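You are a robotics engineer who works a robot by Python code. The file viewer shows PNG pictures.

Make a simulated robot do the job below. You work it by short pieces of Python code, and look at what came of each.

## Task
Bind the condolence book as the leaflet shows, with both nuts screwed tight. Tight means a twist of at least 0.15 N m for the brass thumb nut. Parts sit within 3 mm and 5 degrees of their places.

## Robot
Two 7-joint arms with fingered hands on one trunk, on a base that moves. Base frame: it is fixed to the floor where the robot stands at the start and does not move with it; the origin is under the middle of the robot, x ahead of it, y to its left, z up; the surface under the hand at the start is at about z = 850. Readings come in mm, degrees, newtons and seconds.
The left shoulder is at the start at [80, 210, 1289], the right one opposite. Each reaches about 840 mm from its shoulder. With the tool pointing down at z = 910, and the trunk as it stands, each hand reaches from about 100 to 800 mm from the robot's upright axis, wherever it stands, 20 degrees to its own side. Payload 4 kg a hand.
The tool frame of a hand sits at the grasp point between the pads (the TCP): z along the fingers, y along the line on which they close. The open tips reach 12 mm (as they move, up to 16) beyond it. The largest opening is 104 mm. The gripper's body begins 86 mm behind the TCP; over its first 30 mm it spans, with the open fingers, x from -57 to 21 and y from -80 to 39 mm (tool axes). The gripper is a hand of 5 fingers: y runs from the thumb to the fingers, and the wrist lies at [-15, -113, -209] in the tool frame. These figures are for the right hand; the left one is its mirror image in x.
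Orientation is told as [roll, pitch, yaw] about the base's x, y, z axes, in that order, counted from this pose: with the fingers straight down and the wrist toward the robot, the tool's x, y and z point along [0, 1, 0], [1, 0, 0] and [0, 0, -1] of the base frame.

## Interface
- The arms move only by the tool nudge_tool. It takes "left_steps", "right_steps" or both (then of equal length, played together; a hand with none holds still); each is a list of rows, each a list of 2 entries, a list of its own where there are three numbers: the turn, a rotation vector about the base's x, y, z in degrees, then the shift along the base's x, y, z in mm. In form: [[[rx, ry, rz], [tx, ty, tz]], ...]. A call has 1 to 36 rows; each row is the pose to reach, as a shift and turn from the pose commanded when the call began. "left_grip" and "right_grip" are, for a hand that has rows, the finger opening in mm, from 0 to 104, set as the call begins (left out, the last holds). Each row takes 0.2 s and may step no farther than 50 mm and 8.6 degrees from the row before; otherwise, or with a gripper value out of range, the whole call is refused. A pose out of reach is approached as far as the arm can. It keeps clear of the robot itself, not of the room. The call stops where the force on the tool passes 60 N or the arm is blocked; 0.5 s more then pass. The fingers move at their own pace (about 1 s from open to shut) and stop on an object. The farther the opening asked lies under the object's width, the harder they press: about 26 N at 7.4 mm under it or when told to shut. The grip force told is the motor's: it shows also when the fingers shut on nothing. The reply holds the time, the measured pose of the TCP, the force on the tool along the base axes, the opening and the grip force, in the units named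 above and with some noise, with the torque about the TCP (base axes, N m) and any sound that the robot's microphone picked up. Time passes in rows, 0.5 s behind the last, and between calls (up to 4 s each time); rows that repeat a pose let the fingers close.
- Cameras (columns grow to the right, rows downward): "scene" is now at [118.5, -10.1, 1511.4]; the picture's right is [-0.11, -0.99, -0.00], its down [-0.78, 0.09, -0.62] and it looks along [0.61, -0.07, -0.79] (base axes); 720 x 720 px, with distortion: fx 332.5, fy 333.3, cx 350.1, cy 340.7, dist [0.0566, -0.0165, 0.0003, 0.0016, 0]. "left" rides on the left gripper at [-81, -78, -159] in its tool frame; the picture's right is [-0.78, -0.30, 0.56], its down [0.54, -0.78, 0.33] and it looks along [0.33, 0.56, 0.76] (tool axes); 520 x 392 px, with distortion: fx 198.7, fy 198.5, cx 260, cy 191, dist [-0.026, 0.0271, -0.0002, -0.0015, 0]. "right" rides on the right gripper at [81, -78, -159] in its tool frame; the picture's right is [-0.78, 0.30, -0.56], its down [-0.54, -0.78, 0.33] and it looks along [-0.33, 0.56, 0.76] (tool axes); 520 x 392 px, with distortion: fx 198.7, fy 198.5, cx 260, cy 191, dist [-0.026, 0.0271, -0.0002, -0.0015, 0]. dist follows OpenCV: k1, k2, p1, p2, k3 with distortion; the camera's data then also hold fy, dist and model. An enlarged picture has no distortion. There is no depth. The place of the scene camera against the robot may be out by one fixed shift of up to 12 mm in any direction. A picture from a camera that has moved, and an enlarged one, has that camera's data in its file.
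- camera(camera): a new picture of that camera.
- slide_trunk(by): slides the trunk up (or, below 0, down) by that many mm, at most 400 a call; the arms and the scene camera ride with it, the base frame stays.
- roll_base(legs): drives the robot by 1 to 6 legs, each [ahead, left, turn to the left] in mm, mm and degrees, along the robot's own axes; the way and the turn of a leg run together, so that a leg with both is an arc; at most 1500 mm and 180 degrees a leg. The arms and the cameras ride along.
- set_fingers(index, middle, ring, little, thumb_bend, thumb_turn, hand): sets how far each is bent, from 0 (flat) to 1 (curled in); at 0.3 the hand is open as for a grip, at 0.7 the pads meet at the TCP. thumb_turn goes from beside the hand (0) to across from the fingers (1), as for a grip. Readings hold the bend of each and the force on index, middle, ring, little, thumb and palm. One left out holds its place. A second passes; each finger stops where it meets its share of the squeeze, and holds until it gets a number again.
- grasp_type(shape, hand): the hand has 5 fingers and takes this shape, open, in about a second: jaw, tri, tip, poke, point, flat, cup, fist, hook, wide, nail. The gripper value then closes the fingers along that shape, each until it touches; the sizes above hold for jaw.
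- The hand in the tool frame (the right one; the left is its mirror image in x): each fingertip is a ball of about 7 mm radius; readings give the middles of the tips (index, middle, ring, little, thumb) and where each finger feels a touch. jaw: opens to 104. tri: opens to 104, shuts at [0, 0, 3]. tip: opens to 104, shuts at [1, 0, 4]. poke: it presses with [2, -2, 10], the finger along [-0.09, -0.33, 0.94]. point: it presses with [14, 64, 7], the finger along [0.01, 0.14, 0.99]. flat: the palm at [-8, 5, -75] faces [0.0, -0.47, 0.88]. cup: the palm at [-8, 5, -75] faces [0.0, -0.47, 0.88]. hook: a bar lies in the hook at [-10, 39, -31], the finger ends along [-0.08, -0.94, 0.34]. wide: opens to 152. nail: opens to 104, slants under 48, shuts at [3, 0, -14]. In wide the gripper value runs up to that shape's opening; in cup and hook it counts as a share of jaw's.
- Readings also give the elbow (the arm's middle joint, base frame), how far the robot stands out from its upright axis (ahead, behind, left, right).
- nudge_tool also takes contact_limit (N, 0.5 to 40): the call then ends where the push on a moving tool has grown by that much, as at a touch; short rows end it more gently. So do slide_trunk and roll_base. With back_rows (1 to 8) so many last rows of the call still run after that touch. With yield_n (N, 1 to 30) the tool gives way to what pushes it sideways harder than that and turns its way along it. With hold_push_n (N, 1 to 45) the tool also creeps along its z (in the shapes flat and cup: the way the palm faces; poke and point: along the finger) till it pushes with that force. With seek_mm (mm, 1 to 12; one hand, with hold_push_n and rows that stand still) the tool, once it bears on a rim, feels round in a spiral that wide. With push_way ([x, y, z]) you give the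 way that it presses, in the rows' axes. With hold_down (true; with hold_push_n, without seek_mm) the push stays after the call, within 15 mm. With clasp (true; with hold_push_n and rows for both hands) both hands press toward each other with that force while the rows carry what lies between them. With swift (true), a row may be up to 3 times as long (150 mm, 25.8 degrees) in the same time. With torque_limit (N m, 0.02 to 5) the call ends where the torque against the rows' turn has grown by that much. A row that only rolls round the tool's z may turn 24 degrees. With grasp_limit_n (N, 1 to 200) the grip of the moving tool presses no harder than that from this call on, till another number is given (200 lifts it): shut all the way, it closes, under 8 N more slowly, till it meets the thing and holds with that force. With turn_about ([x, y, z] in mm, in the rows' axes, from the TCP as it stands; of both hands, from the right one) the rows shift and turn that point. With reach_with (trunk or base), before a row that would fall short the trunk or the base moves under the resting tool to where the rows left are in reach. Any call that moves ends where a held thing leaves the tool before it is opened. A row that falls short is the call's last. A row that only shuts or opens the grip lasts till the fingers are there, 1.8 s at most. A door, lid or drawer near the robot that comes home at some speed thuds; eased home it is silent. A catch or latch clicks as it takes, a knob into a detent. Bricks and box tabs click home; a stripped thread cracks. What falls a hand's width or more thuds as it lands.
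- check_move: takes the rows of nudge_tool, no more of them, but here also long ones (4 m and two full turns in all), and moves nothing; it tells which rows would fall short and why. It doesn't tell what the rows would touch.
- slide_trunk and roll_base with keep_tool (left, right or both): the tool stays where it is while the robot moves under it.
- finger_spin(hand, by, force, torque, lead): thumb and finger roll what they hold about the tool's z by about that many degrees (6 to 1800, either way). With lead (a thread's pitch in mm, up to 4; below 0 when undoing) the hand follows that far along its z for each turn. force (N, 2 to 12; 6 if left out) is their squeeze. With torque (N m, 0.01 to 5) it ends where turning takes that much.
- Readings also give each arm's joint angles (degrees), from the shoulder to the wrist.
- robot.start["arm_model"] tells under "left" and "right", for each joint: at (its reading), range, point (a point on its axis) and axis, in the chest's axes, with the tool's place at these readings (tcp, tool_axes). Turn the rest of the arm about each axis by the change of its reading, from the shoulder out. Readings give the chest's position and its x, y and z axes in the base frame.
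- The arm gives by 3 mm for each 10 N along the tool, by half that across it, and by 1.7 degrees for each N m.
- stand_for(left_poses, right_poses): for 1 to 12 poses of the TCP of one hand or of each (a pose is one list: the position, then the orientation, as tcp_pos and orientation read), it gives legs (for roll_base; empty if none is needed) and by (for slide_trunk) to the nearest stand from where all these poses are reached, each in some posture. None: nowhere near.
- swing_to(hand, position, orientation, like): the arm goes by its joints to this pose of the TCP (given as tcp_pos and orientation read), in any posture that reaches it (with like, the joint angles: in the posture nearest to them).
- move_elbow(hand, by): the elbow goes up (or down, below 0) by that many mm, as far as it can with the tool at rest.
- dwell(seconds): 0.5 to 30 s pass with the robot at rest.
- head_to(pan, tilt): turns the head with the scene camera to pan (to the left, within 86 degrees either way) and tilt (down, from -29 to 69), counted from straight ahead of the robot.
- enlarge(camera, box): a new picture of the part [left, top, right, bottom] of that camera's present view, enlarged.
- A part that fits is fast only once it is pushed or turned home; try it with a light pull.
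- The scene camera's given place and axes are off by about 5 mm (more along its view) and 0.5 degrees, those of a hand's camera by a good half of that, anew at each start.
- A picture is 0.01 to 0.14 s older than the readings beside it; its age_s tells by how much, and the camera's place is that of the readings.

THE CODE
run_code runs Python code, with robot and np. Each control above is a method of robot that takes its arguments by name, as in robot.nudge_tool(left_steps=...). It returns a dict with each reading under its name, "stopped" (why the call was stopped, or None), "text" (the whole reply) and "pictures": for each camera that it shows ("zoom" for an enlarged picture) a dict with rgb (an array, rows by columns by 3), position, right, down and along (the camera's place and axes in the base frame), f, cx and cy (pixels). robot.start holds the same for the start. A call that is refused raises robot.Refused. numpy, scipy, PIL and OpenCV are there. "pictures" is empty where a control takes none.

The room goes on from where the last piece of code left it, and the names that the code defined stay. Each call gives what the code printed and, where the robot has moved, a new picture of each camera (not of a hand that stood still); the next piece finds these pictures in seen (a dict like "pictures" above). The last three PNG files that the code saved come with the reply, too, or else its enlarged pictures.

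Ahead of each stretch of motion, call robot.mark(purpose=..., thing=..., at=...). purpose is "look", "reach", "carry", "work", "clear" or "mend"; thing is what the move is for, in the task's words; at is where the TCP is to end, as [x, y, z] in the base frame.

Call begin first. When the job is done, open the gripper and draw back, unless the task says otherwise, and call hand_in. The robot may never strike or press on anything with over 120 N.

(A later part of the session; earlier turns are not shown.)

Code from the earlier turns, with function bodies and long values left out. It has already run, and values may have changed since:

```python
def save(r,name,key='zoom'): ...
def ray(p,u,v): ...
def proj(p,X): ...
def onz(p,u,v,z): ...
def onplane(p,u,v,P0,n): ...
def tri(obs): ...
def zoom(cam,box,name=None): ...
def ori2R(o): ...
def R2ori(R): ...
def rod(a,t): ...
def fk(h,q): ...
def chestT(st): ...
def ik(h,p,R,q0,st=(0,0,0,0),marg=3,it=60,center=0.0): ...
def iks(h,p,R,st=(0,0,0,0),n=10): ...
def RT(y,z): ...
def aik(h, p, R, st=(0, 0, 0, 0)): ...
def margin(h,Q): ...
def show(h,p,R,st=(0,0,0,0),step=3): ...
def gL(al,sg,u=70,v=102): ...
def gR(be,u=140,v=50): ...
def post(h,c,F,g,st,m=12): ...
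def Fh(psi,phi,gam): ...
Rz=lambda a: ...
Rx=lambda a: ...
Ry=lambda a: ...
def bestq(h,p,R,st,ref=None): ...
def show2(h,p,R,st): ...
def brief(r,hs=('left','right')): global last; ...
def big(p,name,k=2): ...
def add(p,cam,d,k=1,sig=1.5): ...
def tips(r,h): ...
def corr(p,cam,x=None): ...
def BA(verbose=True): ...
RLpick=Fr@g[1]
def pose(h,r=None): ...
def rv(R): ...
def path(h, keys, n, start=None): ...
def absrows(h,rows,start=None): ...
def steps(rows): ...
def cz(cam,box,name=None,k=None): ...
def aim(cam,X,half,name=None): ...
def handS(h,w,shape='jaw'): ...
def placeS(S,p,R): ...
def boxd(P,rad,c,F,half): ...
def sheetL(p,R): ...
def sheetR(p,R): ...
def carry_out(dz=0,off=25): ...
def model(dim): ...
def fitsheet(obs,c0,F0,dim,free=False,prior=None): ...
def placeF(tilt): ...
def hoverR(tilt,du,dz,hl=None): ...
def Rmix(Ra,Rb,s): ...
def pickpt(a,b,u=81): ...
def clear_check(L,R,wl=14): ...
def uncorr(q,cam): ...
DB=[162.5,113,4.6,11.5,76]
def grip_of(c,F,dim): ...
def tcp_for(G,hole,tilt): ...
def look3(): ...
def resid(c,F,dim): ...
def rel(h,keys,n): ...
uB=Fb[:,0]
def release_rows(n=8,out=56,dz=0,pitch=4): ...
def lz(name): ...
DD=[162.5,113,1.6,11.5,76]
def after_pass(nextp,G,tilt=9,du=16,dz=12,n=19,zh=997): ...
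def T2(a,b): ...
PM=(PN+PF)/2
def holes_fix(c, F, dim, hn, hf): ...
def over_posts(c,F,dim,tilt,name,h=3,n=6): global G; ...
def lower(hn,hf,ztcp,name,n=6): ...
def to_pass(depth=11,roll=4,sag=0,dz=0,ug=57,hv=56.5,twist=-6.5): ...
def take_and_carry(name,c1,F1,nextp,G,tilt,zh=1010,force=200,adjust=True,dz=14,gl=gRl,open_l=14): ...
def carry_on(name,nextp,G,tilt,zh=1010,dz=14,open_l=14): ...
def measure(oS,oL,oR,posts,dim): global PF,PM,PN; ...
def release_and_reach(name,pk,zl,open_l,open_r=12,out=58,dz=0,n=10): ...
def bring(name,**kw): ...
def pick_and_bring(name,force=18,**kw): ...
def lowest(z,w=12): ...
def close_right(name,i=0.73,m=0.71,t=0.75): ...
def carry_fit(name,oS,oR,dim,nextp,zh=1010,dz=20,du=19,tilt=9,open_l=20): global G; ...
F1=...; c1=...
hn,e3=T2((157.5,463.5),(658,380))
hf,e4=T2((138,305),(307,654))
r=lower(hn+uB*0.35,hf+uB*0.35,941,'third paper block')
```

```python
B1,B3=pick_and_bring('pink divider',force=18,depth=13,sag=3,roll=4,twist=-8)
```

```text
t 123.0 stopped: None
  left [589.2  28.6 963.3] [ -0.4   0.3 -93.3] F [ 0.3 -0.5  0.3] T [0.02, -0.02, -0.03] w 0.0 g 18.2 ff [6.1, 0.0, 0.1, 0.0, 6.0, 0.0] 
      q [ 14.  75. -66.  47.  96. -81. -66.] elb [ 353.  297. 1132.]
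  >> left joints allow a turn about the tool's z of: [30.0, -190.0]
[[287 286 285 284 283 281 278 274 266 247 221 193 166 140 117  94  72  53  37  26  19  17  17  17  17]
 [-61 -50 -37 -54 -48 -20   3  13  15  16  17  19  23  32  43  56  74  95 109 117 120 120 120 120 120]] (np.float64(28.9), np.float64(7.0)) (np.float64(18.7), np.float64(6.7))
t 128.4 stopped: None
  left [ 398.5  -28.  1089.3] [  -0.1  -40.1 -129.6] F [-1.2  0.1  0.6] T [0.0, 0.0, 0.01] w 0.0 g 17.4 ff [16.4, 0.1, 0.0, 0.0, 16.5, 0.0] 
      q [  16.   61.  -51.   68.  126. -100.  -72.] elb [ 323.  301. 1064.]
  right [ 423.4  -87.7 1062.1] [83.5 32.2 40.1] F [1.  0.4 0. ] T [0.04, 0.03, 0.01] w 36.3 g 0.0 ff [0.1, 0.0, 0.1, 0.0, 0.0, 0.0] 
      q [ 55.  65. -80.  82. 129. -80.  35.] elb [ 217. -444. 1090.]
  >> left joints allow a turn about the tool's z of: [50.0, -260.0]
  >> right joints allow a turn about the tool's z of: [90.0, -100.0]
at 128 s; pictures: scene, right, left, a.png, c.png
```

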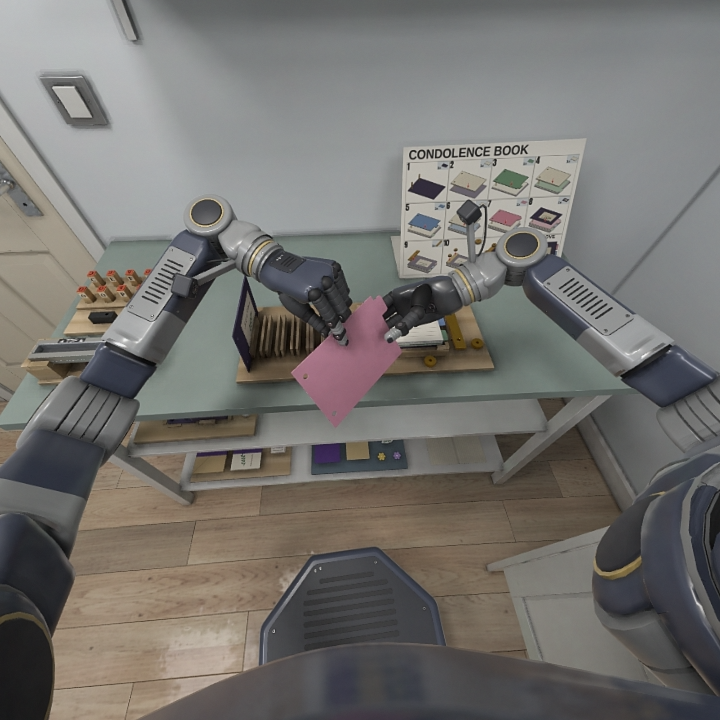

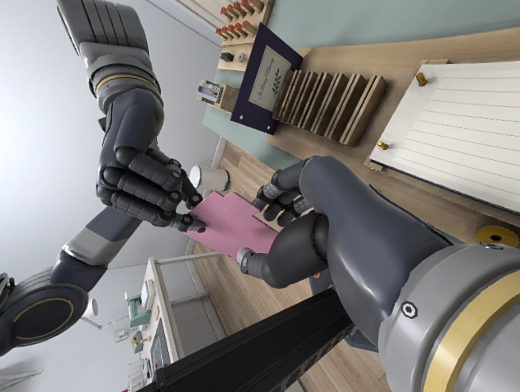

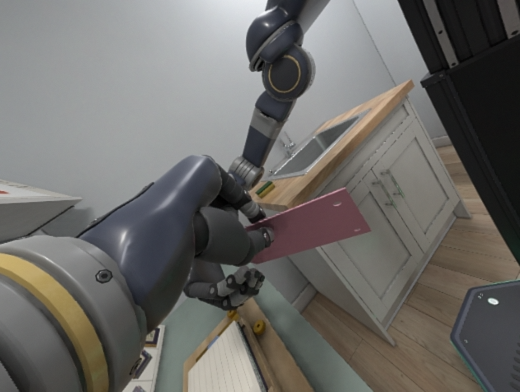

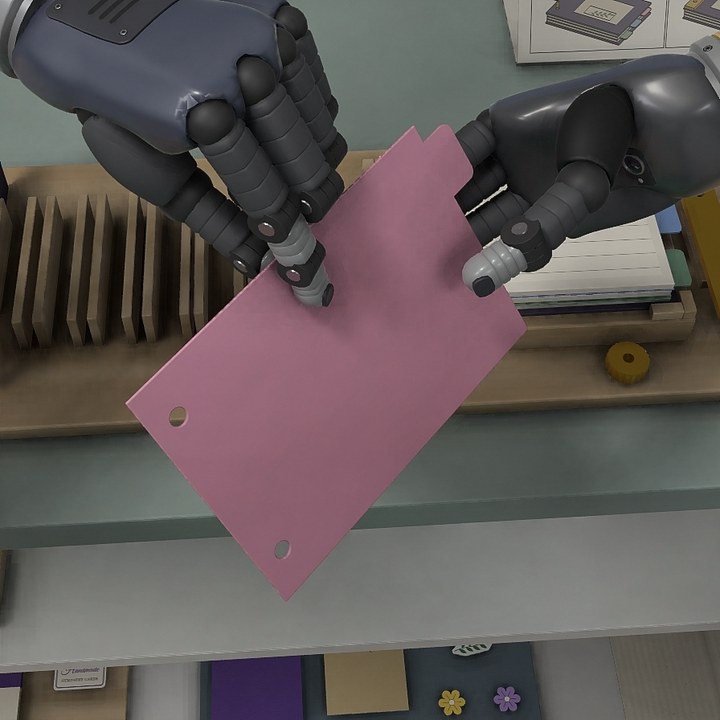

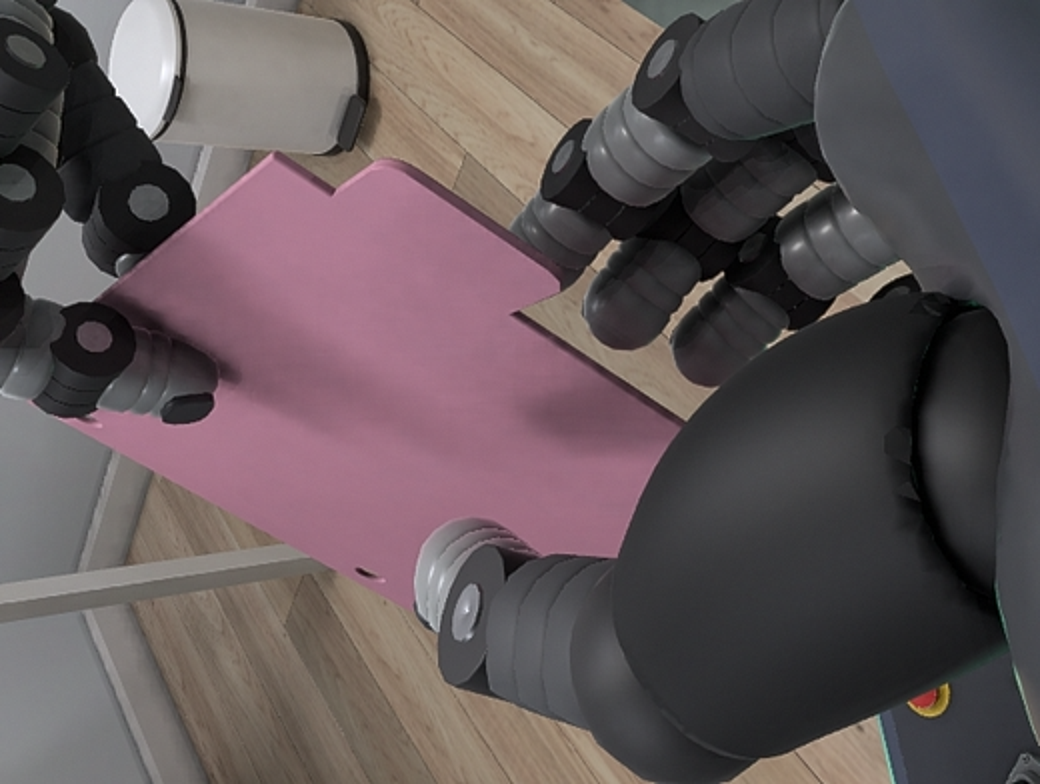

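```python
B1,B3=close_right('pink divider',i=0.74,m=0.715,t=0.76)
```

```text
t 129.7 stopped: None
  left [ 398.5  -28.  1089.3] [  -0.2  -40.2 -129.4] F [-0.7 -1.5 -0.3] T [-0.04, 0.01, 0.04] w 0.0 g 18.4 ff [16.6, 0.1, 0.0, 0.1, 16.9, 0.0] 
      q [  16.   61.  -51.   68.  126. -100.  -72.] elb [ 323.  301. 1064.]
  right [ 423.7  -87.8 1062.1] [83.5 32.2 40.1] F [0.4 0.5 0.4] T [0.03, -0.04, -0.07] w 0.1 g 20.0 ff [11.9, 8.2, 0.0, 0.0, 20.3, 0.1] 
      q [ 55.  65. -80.  82. 129. -80.  34.] elb [ 217. -444. 1090.]
[[5.6, 10.7, 3.4], [-11.9, 9.2, 3.3], [-26.6, 12.2, 0.3], [-43.8, 14.2, -11.0], [3.9, 0.6, 0.8]] [0.68, 0.69, 0.67, 0.67, 0.72, 1.0] [[7.1, 6.9, 2.4], [-12.7, 3.9, 3.1], None, None, [2.0, 5.0, 1.8]]
at 130 s; pictures: scene, right, a.png, c.png
```

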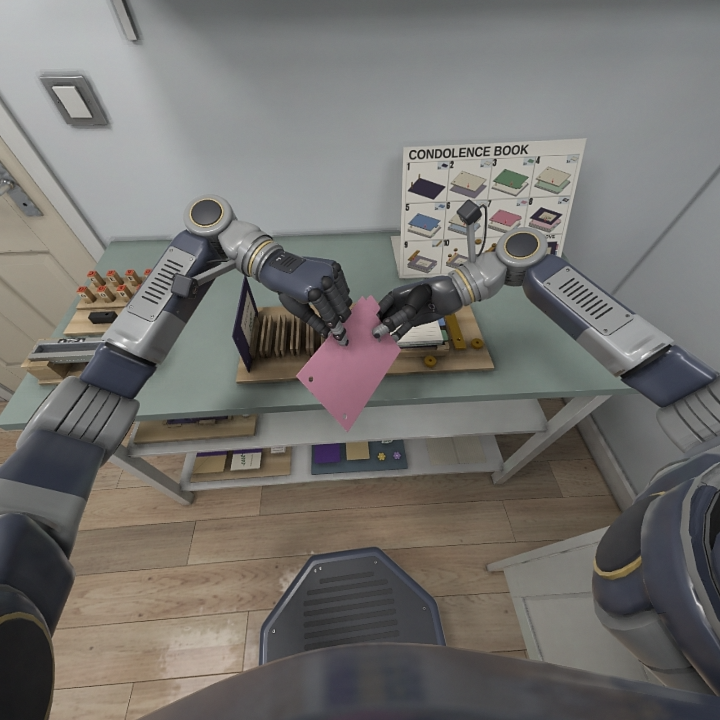

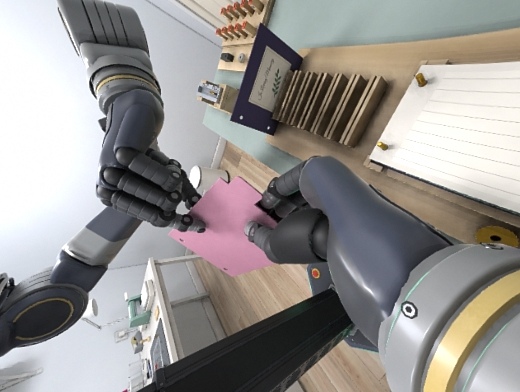

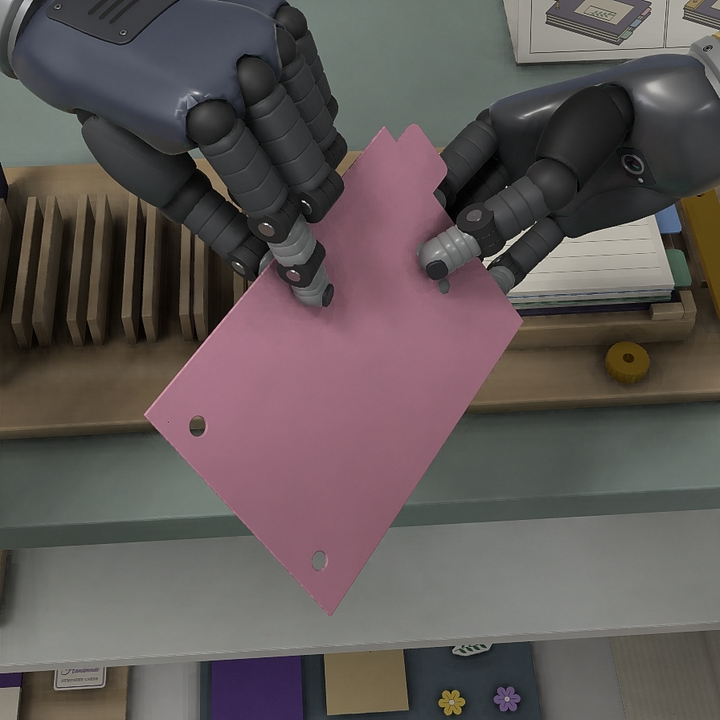

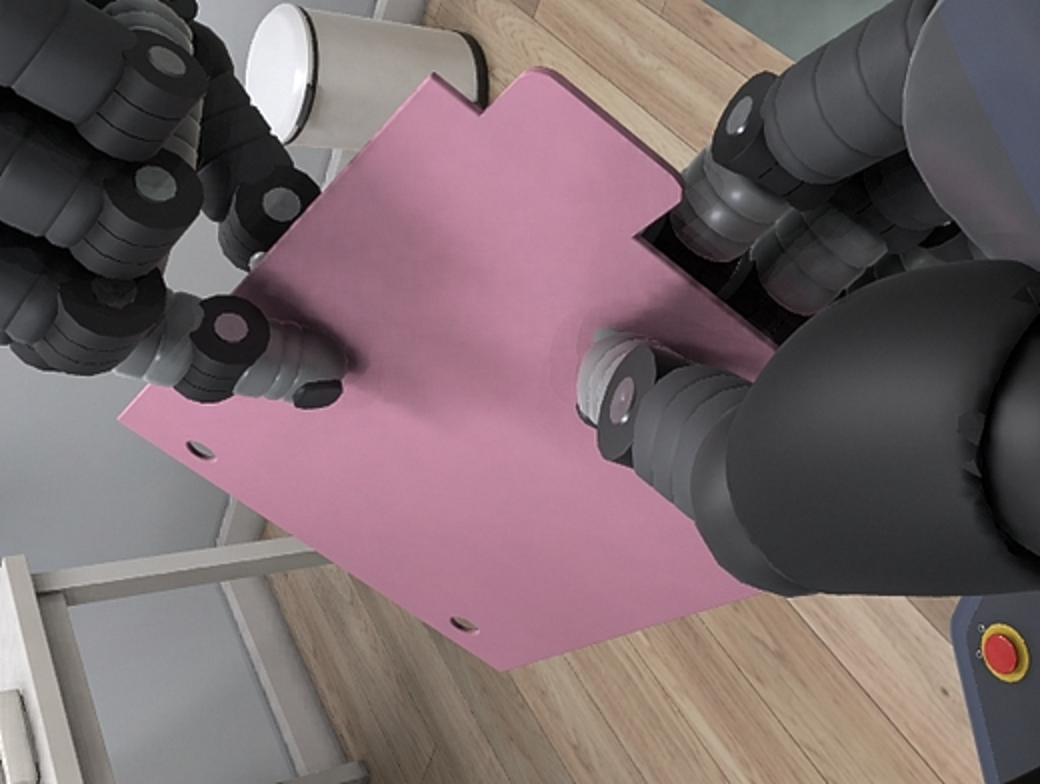

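```python
B1,B2,B3=carry_fit('pink divider',dict(TS=(144,414),TF=(385,127),BF=(523,319),BS=(331,615),HT=(197,426),HB=(319,560)),dict(TS=(118,418),TF=(432,77),BS=(502,671),HT=(202,451),HB=(465,626)),DD,[592,80],zh=1015,dz=12,tilt=12)
```

```text
fit rms 1.45 shift(local) [-2.9  1.7  2.9] rot(local) [-7.8  7.8  1.6] dim [162.5 113.    1.6  11.5  76. ]
[ 574.4 -247.   971.9] (np.float64(22.5), np.float64(6.1)) (np.float64(25.2), np.float64(7.7))
t 134.8 stopped: None
  left [ 591.6   81.2 1015.3] [ -0.2   0.  -93.8] F [-0.8  0.1 -0.3] T [0.0, -0.02, 0.03] w 21.5 g 0.1 ff [0.0, 0.1, 0.0, 0.1, 0.0, 0.0] 
      q [ 20.  79. -62.  48.  98. -88. -67.] elb [ 350.  324. 1155.]
  right [ 573.9 -246.3  972.1] [ 23.2  68.9 -70.7] F [-0.3 -0.7  0.1] T [-0.02, 0.02, 0.02] w 0.1 g 20.8 ff [13.2, 7.9, 0.0, 0.0, 20.7, 0.1] 
      q [ 56.  83. -95.  64. 120. -70.  90.] elb [ 230. -466. 1187.]
  >> left joints allow a turn about the tool's z of: [30.0, -200.0]
  >> right joints allow a turn about the tool's z of: [50.0, -150.0]
[[5.9, 12.6, 3.0], [-9.4, 7.0, 3.9], [-26.6, 12.2, 0.3], [-43.8, 14.2, -11.0], [4.8, 2.0, 0.3]] [0.66, 0.7, 0.67, 0.67, 0.76, 1.0]
at 135 s; pictures: scene, right, left, a.png, b.png, c.png
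```

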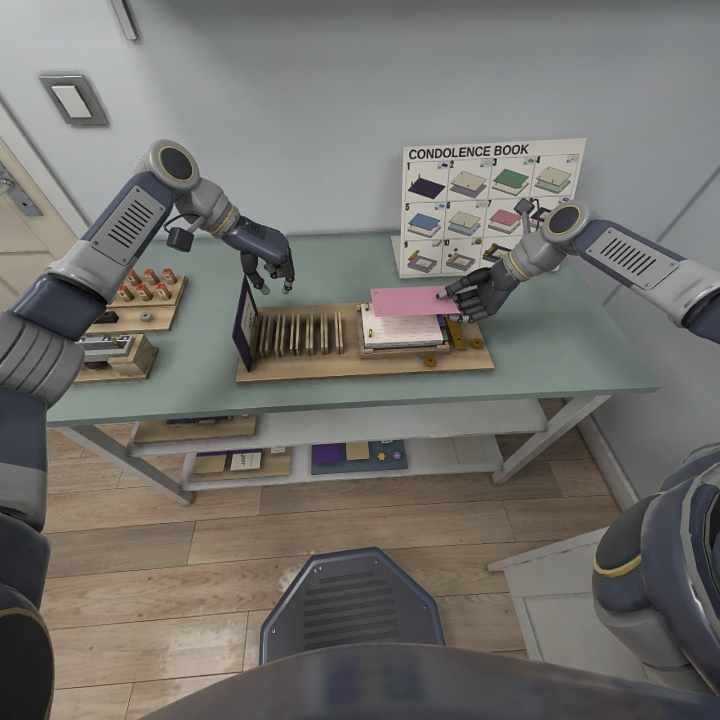

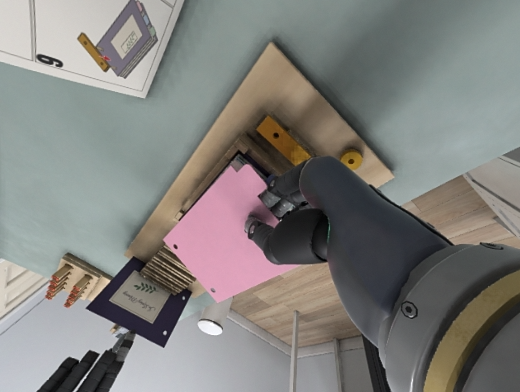

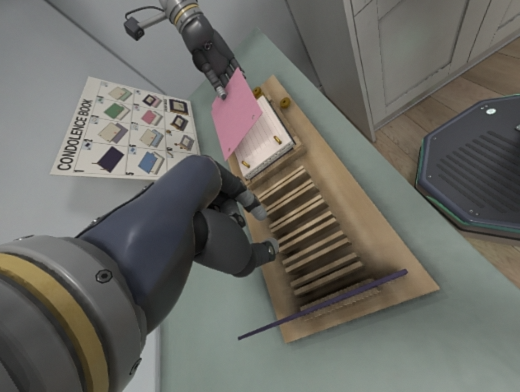

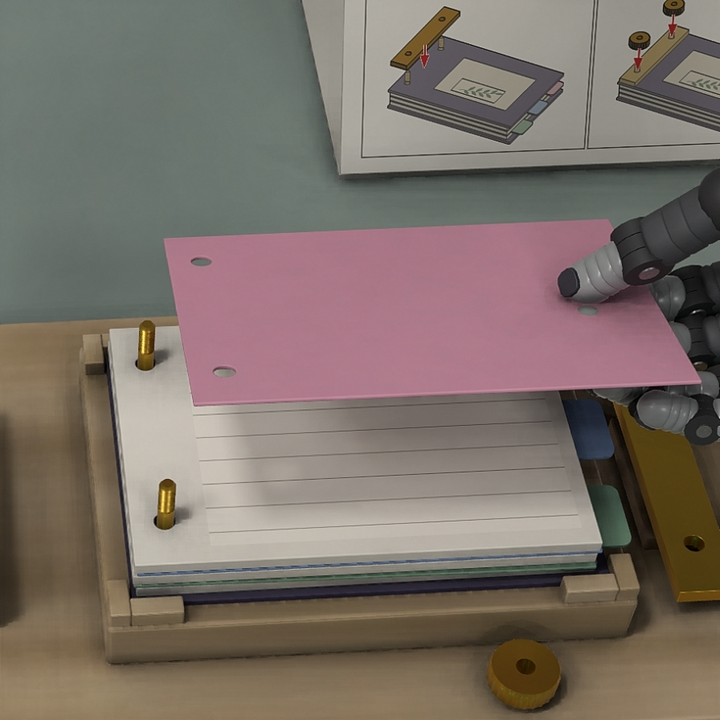

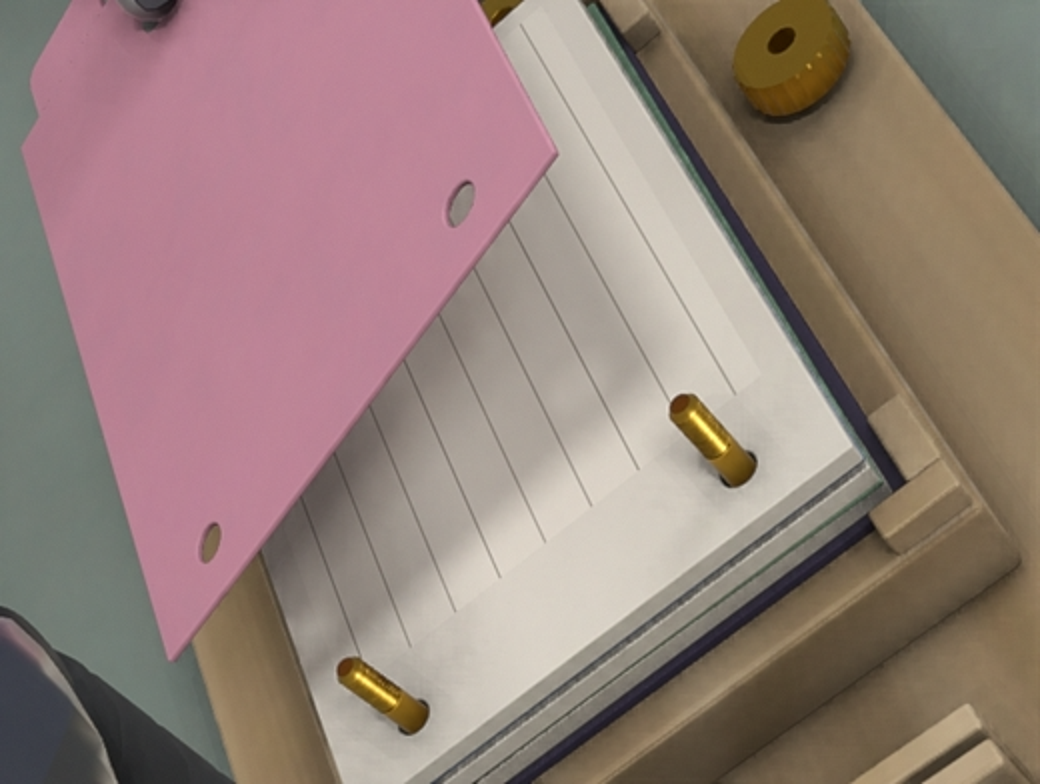

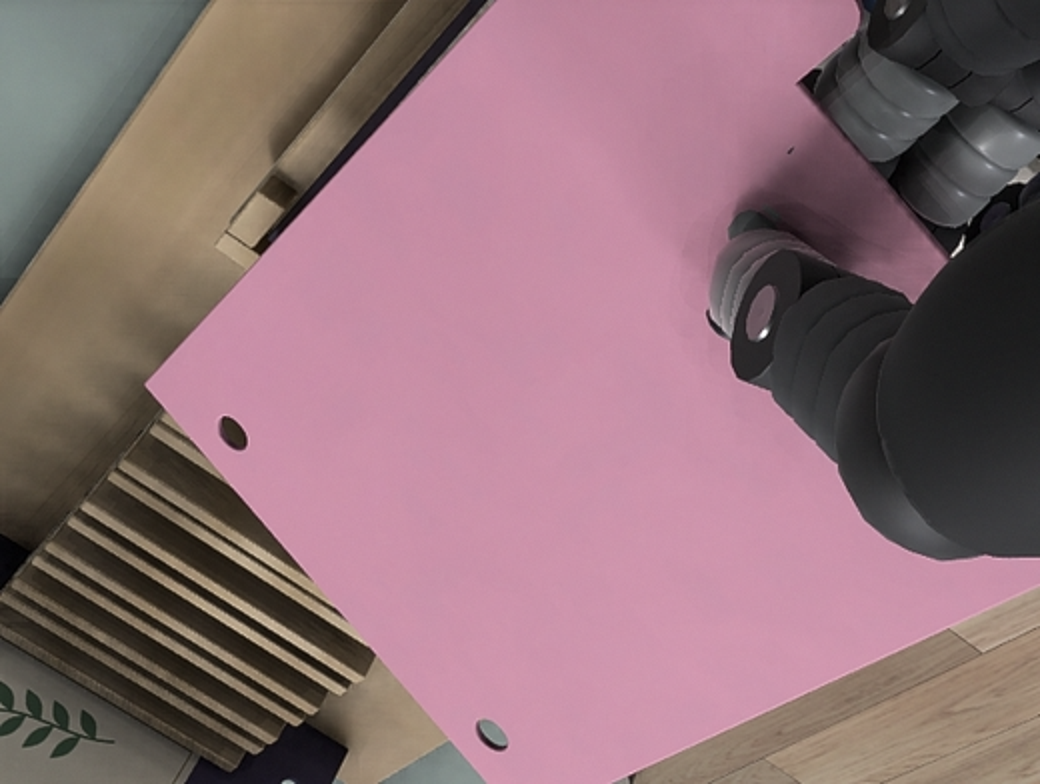

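```python
c1,F1=measure(dict(TS=(164,238),TF=(609,219),BF=(701,382),BS=(194,403),HT=(201,261.5),HB=(224,372)),dict(BS=(555,152),TS=(171,659),TF=(22,149),HT=(210,542),HB=(461,203)),dict(TS=(144,384),HT=(233,433),HB=(493,734)),[((167,482),(682,404)),((147,324),(348,668))],DD)
G=grip_of(c1,F1,DD)
for tl in (9,12):
    p,R=tcp_for(G,PM+[0,0,-12],tl); P,rad=placeS(handS('right',10),p,R); o=np.argsort(P[:,2]-rad)[:7]; print(p,R2ori(R)); print(np.c_[P[o,:2],(P[:,2]-rad)[o]])
    print(robot.check_move(right_steps=path('right',[(8,p,R)],8))['text'][:60])
```

```text
[ 544.6 -101.2  926.7] [ 621.1 -105.3  925.8] [ 551.2 -119.   973.3] [ 624.6 -124.4  952.3] [0.5, 0.5] [0.3, 0.3] [0.9, 0.9] [0.6, 0.6]
fit rms 2.16 shift(local) [ 1.4  8.4 10.1] rot(local) [-23.8  18.6   2.5] dim [162.5 113.    1.6  11.5  76. ]
near hole - tip [  5.5 -17.4  45.6]  far hole - tip [  2.1 -18.7  26. ]  rot [-15.6  -0.7  -0.8]
[  6.6 -17.9  46.6] [  3.5 -19.2  26.5]
fix [ 0.9 -0.5 -0.8]
[ 568.7 -225.3  941.3] [ 41.5  53.5 -52.4]
[[ 537.9 -284.5  903. ]
 [ 553.5 -273.4  903.6]
 [ 536.9 -258.2  904. ]
 [ 552.5 -247.1  904.6]
 [ 568.9 -269.3  908.1]
 [ 567.8 -243.   909.1]
 [ 532.6 -242.9  913.4]]
every row is in reach
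right fingertips at the last pose, as 
[ 568.8 -223.7  947.7] [ 38.4  51.2 -54.8]
[[ 552.5 -247.   912.2]
 [ 536.9 -258.1  912.2]
 [ 553.5 -273.2  912.5]
 [ 537.9 -284.3  912.6]
 [ 567.9 -242.7  916.4]
 [ 568.9 -268.9  916.8]
 [ 548.3 -231.3  920.8]]
every row is in reach
right fingertips at the last pose, as
at 135 s; pictures: scene
```

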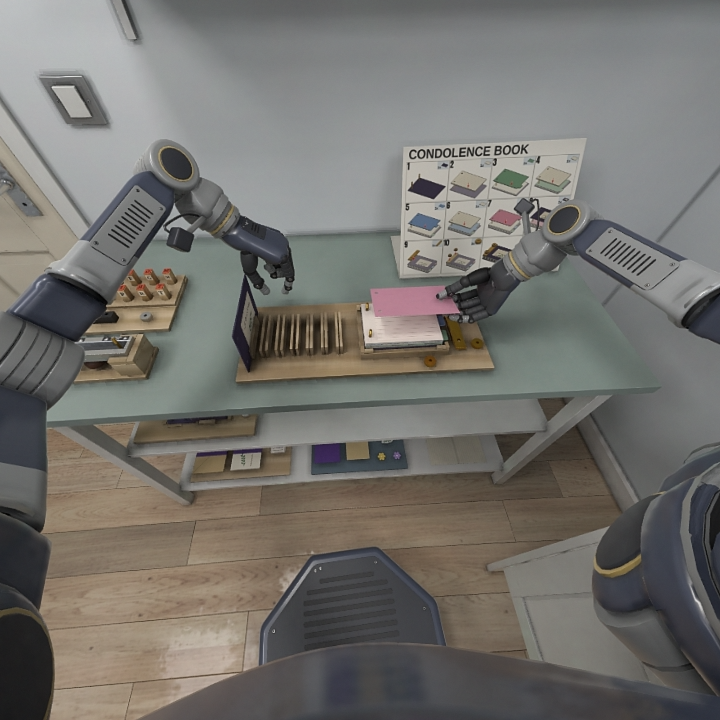

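```python
r=over_posts(c1,F1,DD,11.5,'pink divider',h=6,n=8); print(r['right_fingertips'])
B1,B2,B3=look3()
```

```text
target [ 568.8 -224.   964.6]
t 136.6 stopped: None
  right [ 569.2 -224.7  964.1] [ 38.4  51.8 -55.1] F [-0.7  0.5  0.4] T [-0.01, 0.02, 0.01] w 0.1 g 20.3 ff [13.1, 8.0, 0.0, 0.0, 20.7, 0.1] 
      q [  60.   88. -102.   82.  106.  -51.   98.] elb [ 216. -478. 1212.]
  >> right joints allow a turn about the tool's z of: [90.0, -160.0]
[[5.9, 12.6, 3.0], [-9.1, 7.1, 3.0], [-26.6, 12.2, 0.3], [-43.8, 14.2, -11.0], [4.8, 2.0, 0.3]]
at 137 s; pictures: scene, right, a.png, b.png, c.png
```

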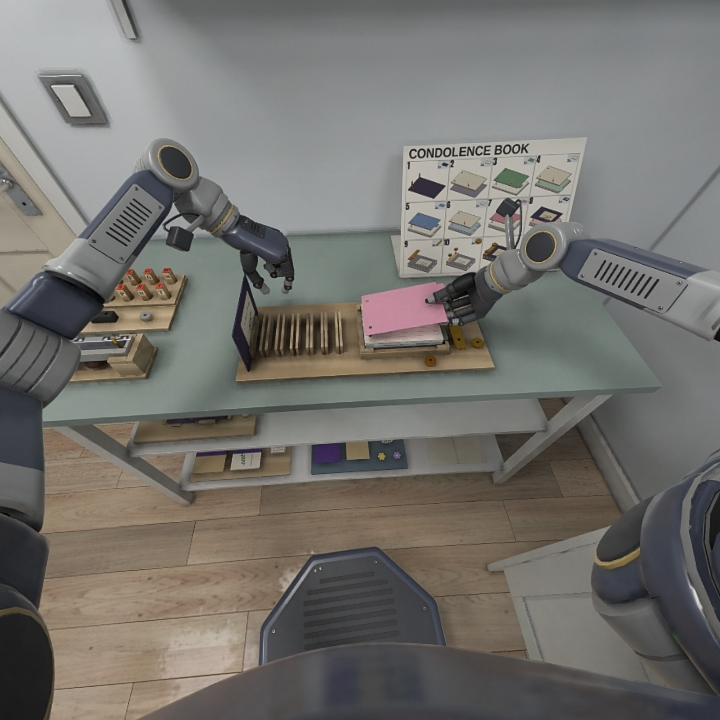

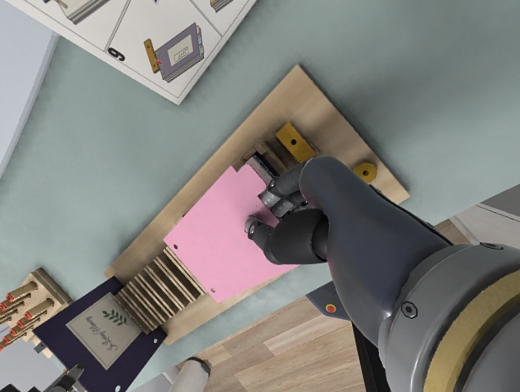

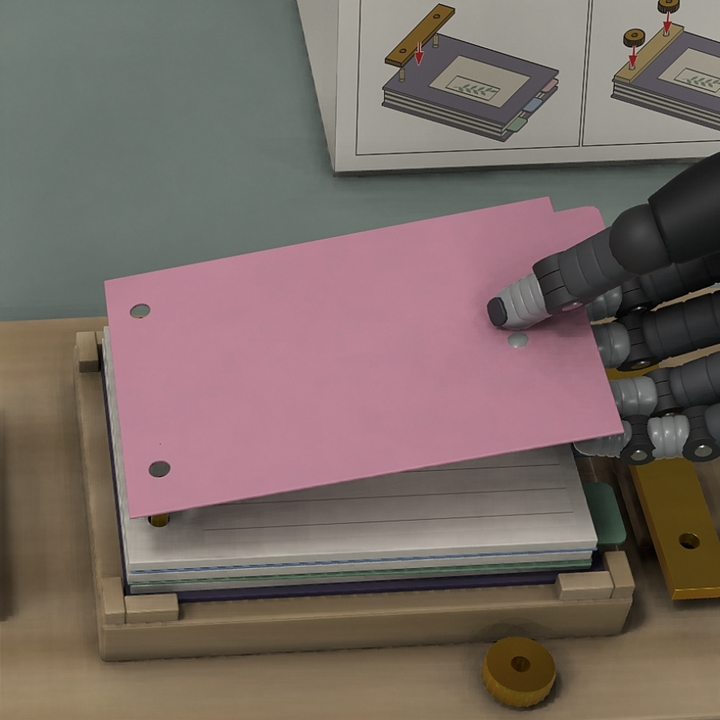

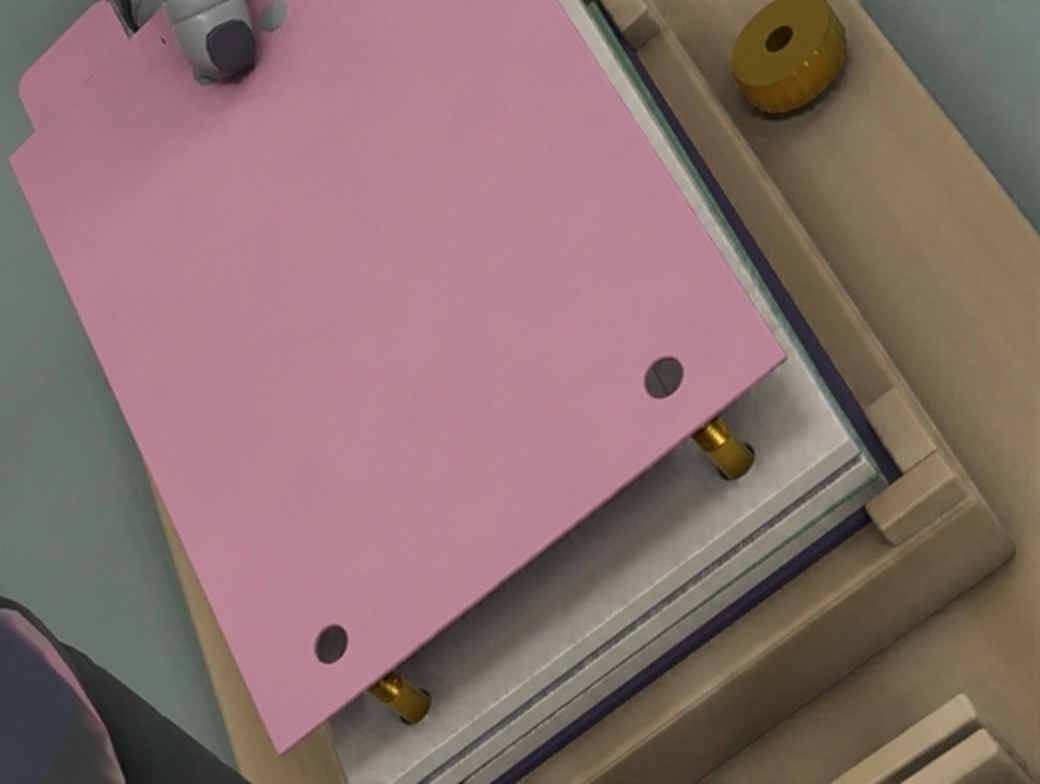

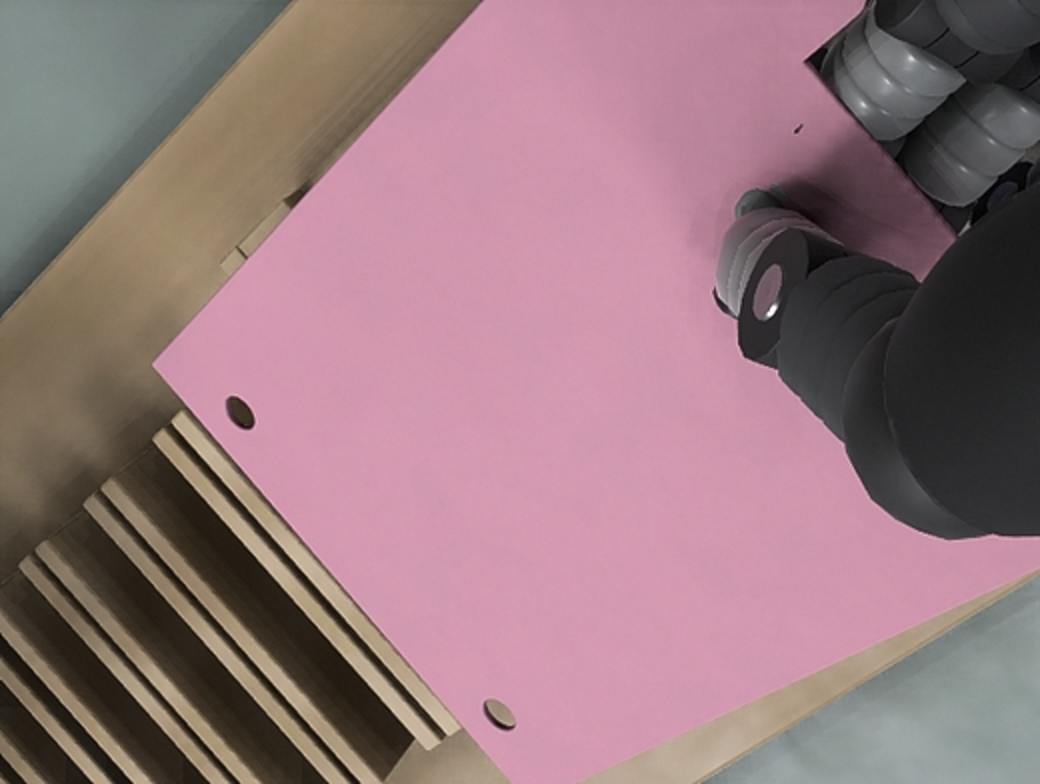

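```python
hn,e3=T2((160,469),(663.5,377)); hf,e4=T2((140,311),(331,644)); print(e3,e4)
lowest(946,10)
r=lower(hn,hf,946,'pink divider')
B1,B2,B3=look3()
```

```text
[0.8, 0.8] [0.6, 0.6]
[[ 552.6 -247.7  910.4]
 [ 536.9 -258.7  910.4]
 [ 553.5 -273.9  910.5]
 [ 537.8 -285.   910.6]]
near [-0.4  0.7  6.6] far [-0.4  0.7  6.3]
t 138.1 stopped: None
  right [ 570.4 -224.2  945.4] [ 38.4  51.8 -55.1] F [-0.1 -0.5 -0.6] T [-0.03, 0.01, 0.01] w 0.1 g 21.0 ff [13.3, 7.9, 0.1, 0.0, 20.8, 0.0] 
      q [  59.   86. -102.   81.  104.  -50.   97.] elb [ 221. -476. 1198.]
  >> right joints allow a turn about the tool's z of: [90.0, -160.0]
at 138 s; pictures: scene, right, a.png, b.png, c.png
```

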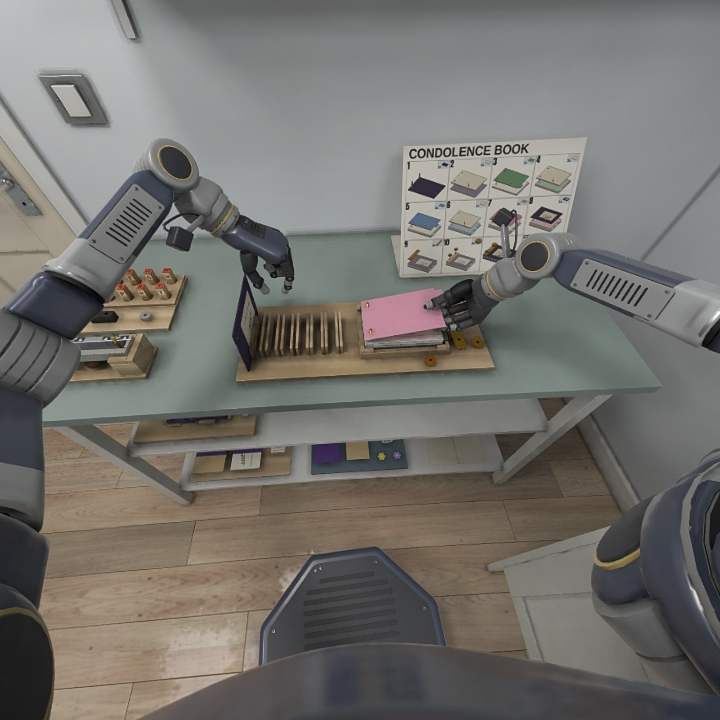

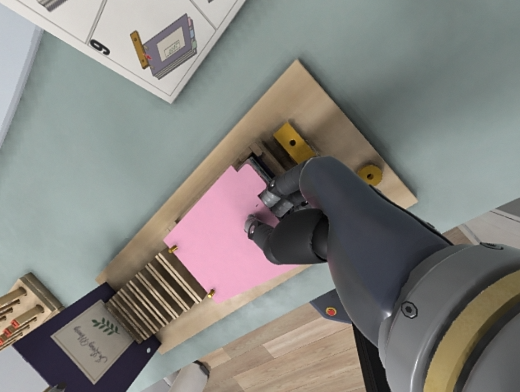

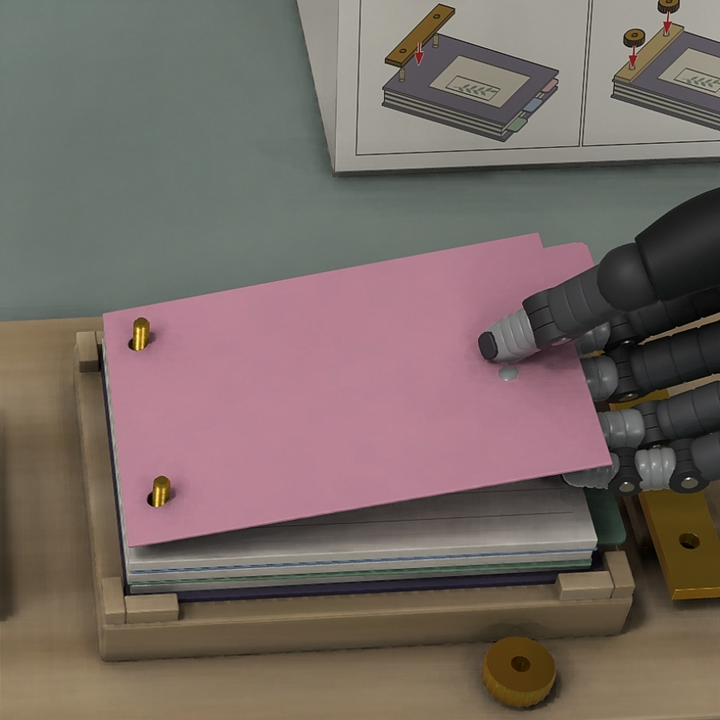

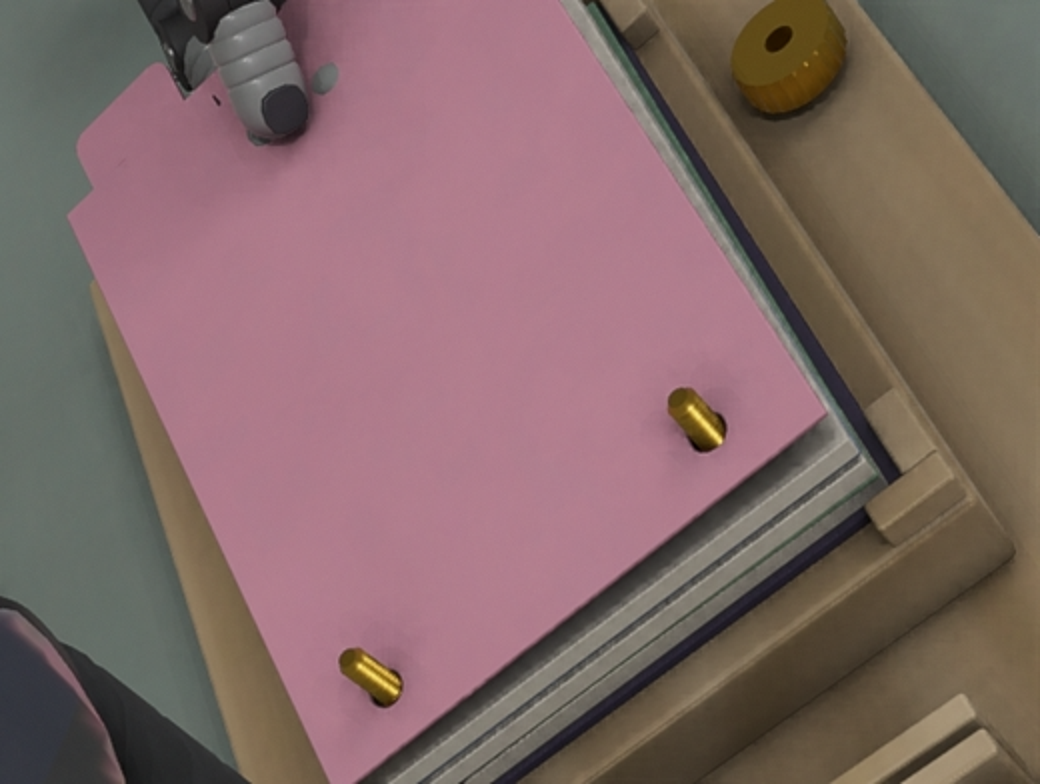

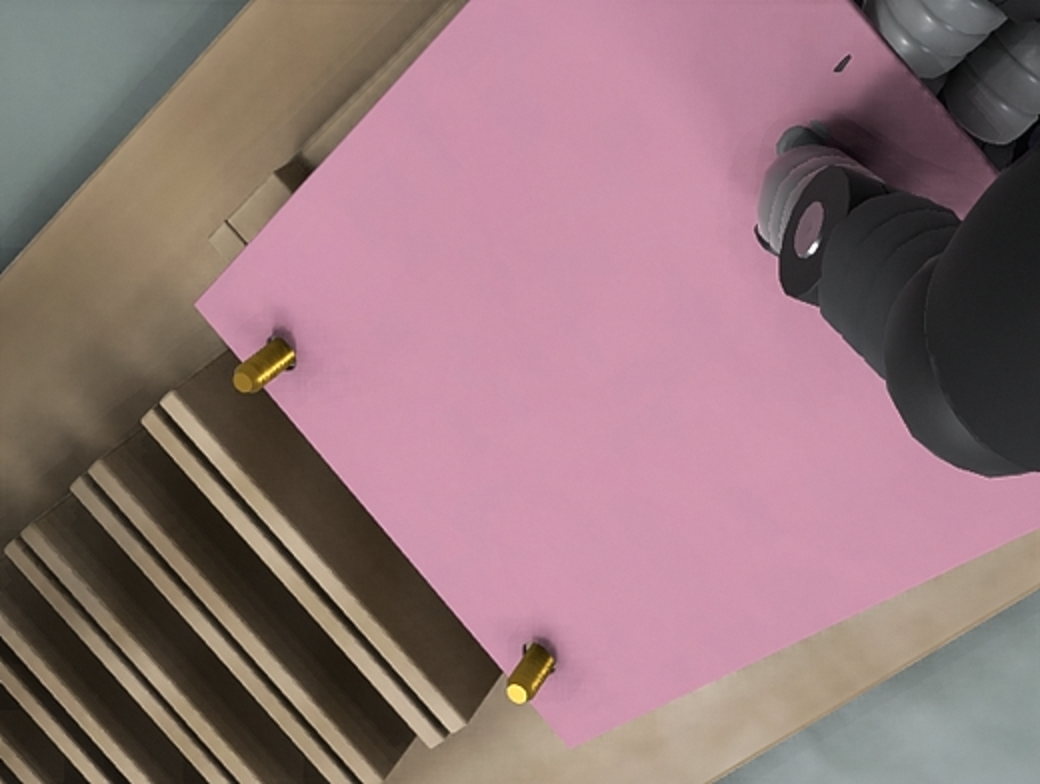

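```python
def release_and_reach(name,pk,zl,open_l,open_r=12,out=58,dz=0,n=10):
    p0,Rr=pose('right'); R=path('right',[(2,p0,Rr),(8,p0+uB*out+[0,0,dz],Rr)],n)
    L=path('left',[(6,[pk[0],pk[1],max(zl+36,995)],RLpick),(n,[pk[0],pk[1],zl],RLpick)],n)
    robot.mark(purpose='clear',thing=name,at=(p0+uB*out+[0,0,dz]).round().tolist())
    r=robot.nudge_tool(right_steps=R,right_grip=open_r,left_steps=L,left_grip=open_l); brief(r)
    aim('scene',PM+[0,-75,-15],60,'a.png'); aim('scene',[pk[0],pk[1],975],45,'b.png'); aim('right',PM+[0,-70,-25],90,'c.png')
release_and_reach('pink divider',[596.5,156],969,17,open_r=12,out=62,dz=0)
```

```text
t 140.3 stopped: None
  left [597.1 155.6 968.7] [  0.3  -0.1 -93.3] F [-0.4 -0.2  1. ] T [-0.01, 0.0, 0.03] w 14.5 g 0.0 ff [0.1, 0.0, 0.0, 0.0, 0.0, 0.0] 
      q [ 26.  74. -63.  45.  96. -89. -78.] elb [ 326.  352. 1135.]
  right [ 566.3 -287.5  945.3] [ 38.4  51.8 -55.1] F [ 0.8  0.8 -0.3] T [-0.02, -0.03, 0.01] w 11.8 g 0.0 ff [0.1, 0.0, 0.1, 0.0, 0.0, 0.0] 
      q [  64.   83. -100.   75.  107.  -55.   85.] elb [ 190. -487. 1188.]
  >> left joints allow a turn about the tool's z of: [30.0, -220.0]
  >> right joints allow a turn about the tool's z of: [80.0, -140.0]
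at 140 s; pictures: scene, right, left, a.png, b.png, c.png
```

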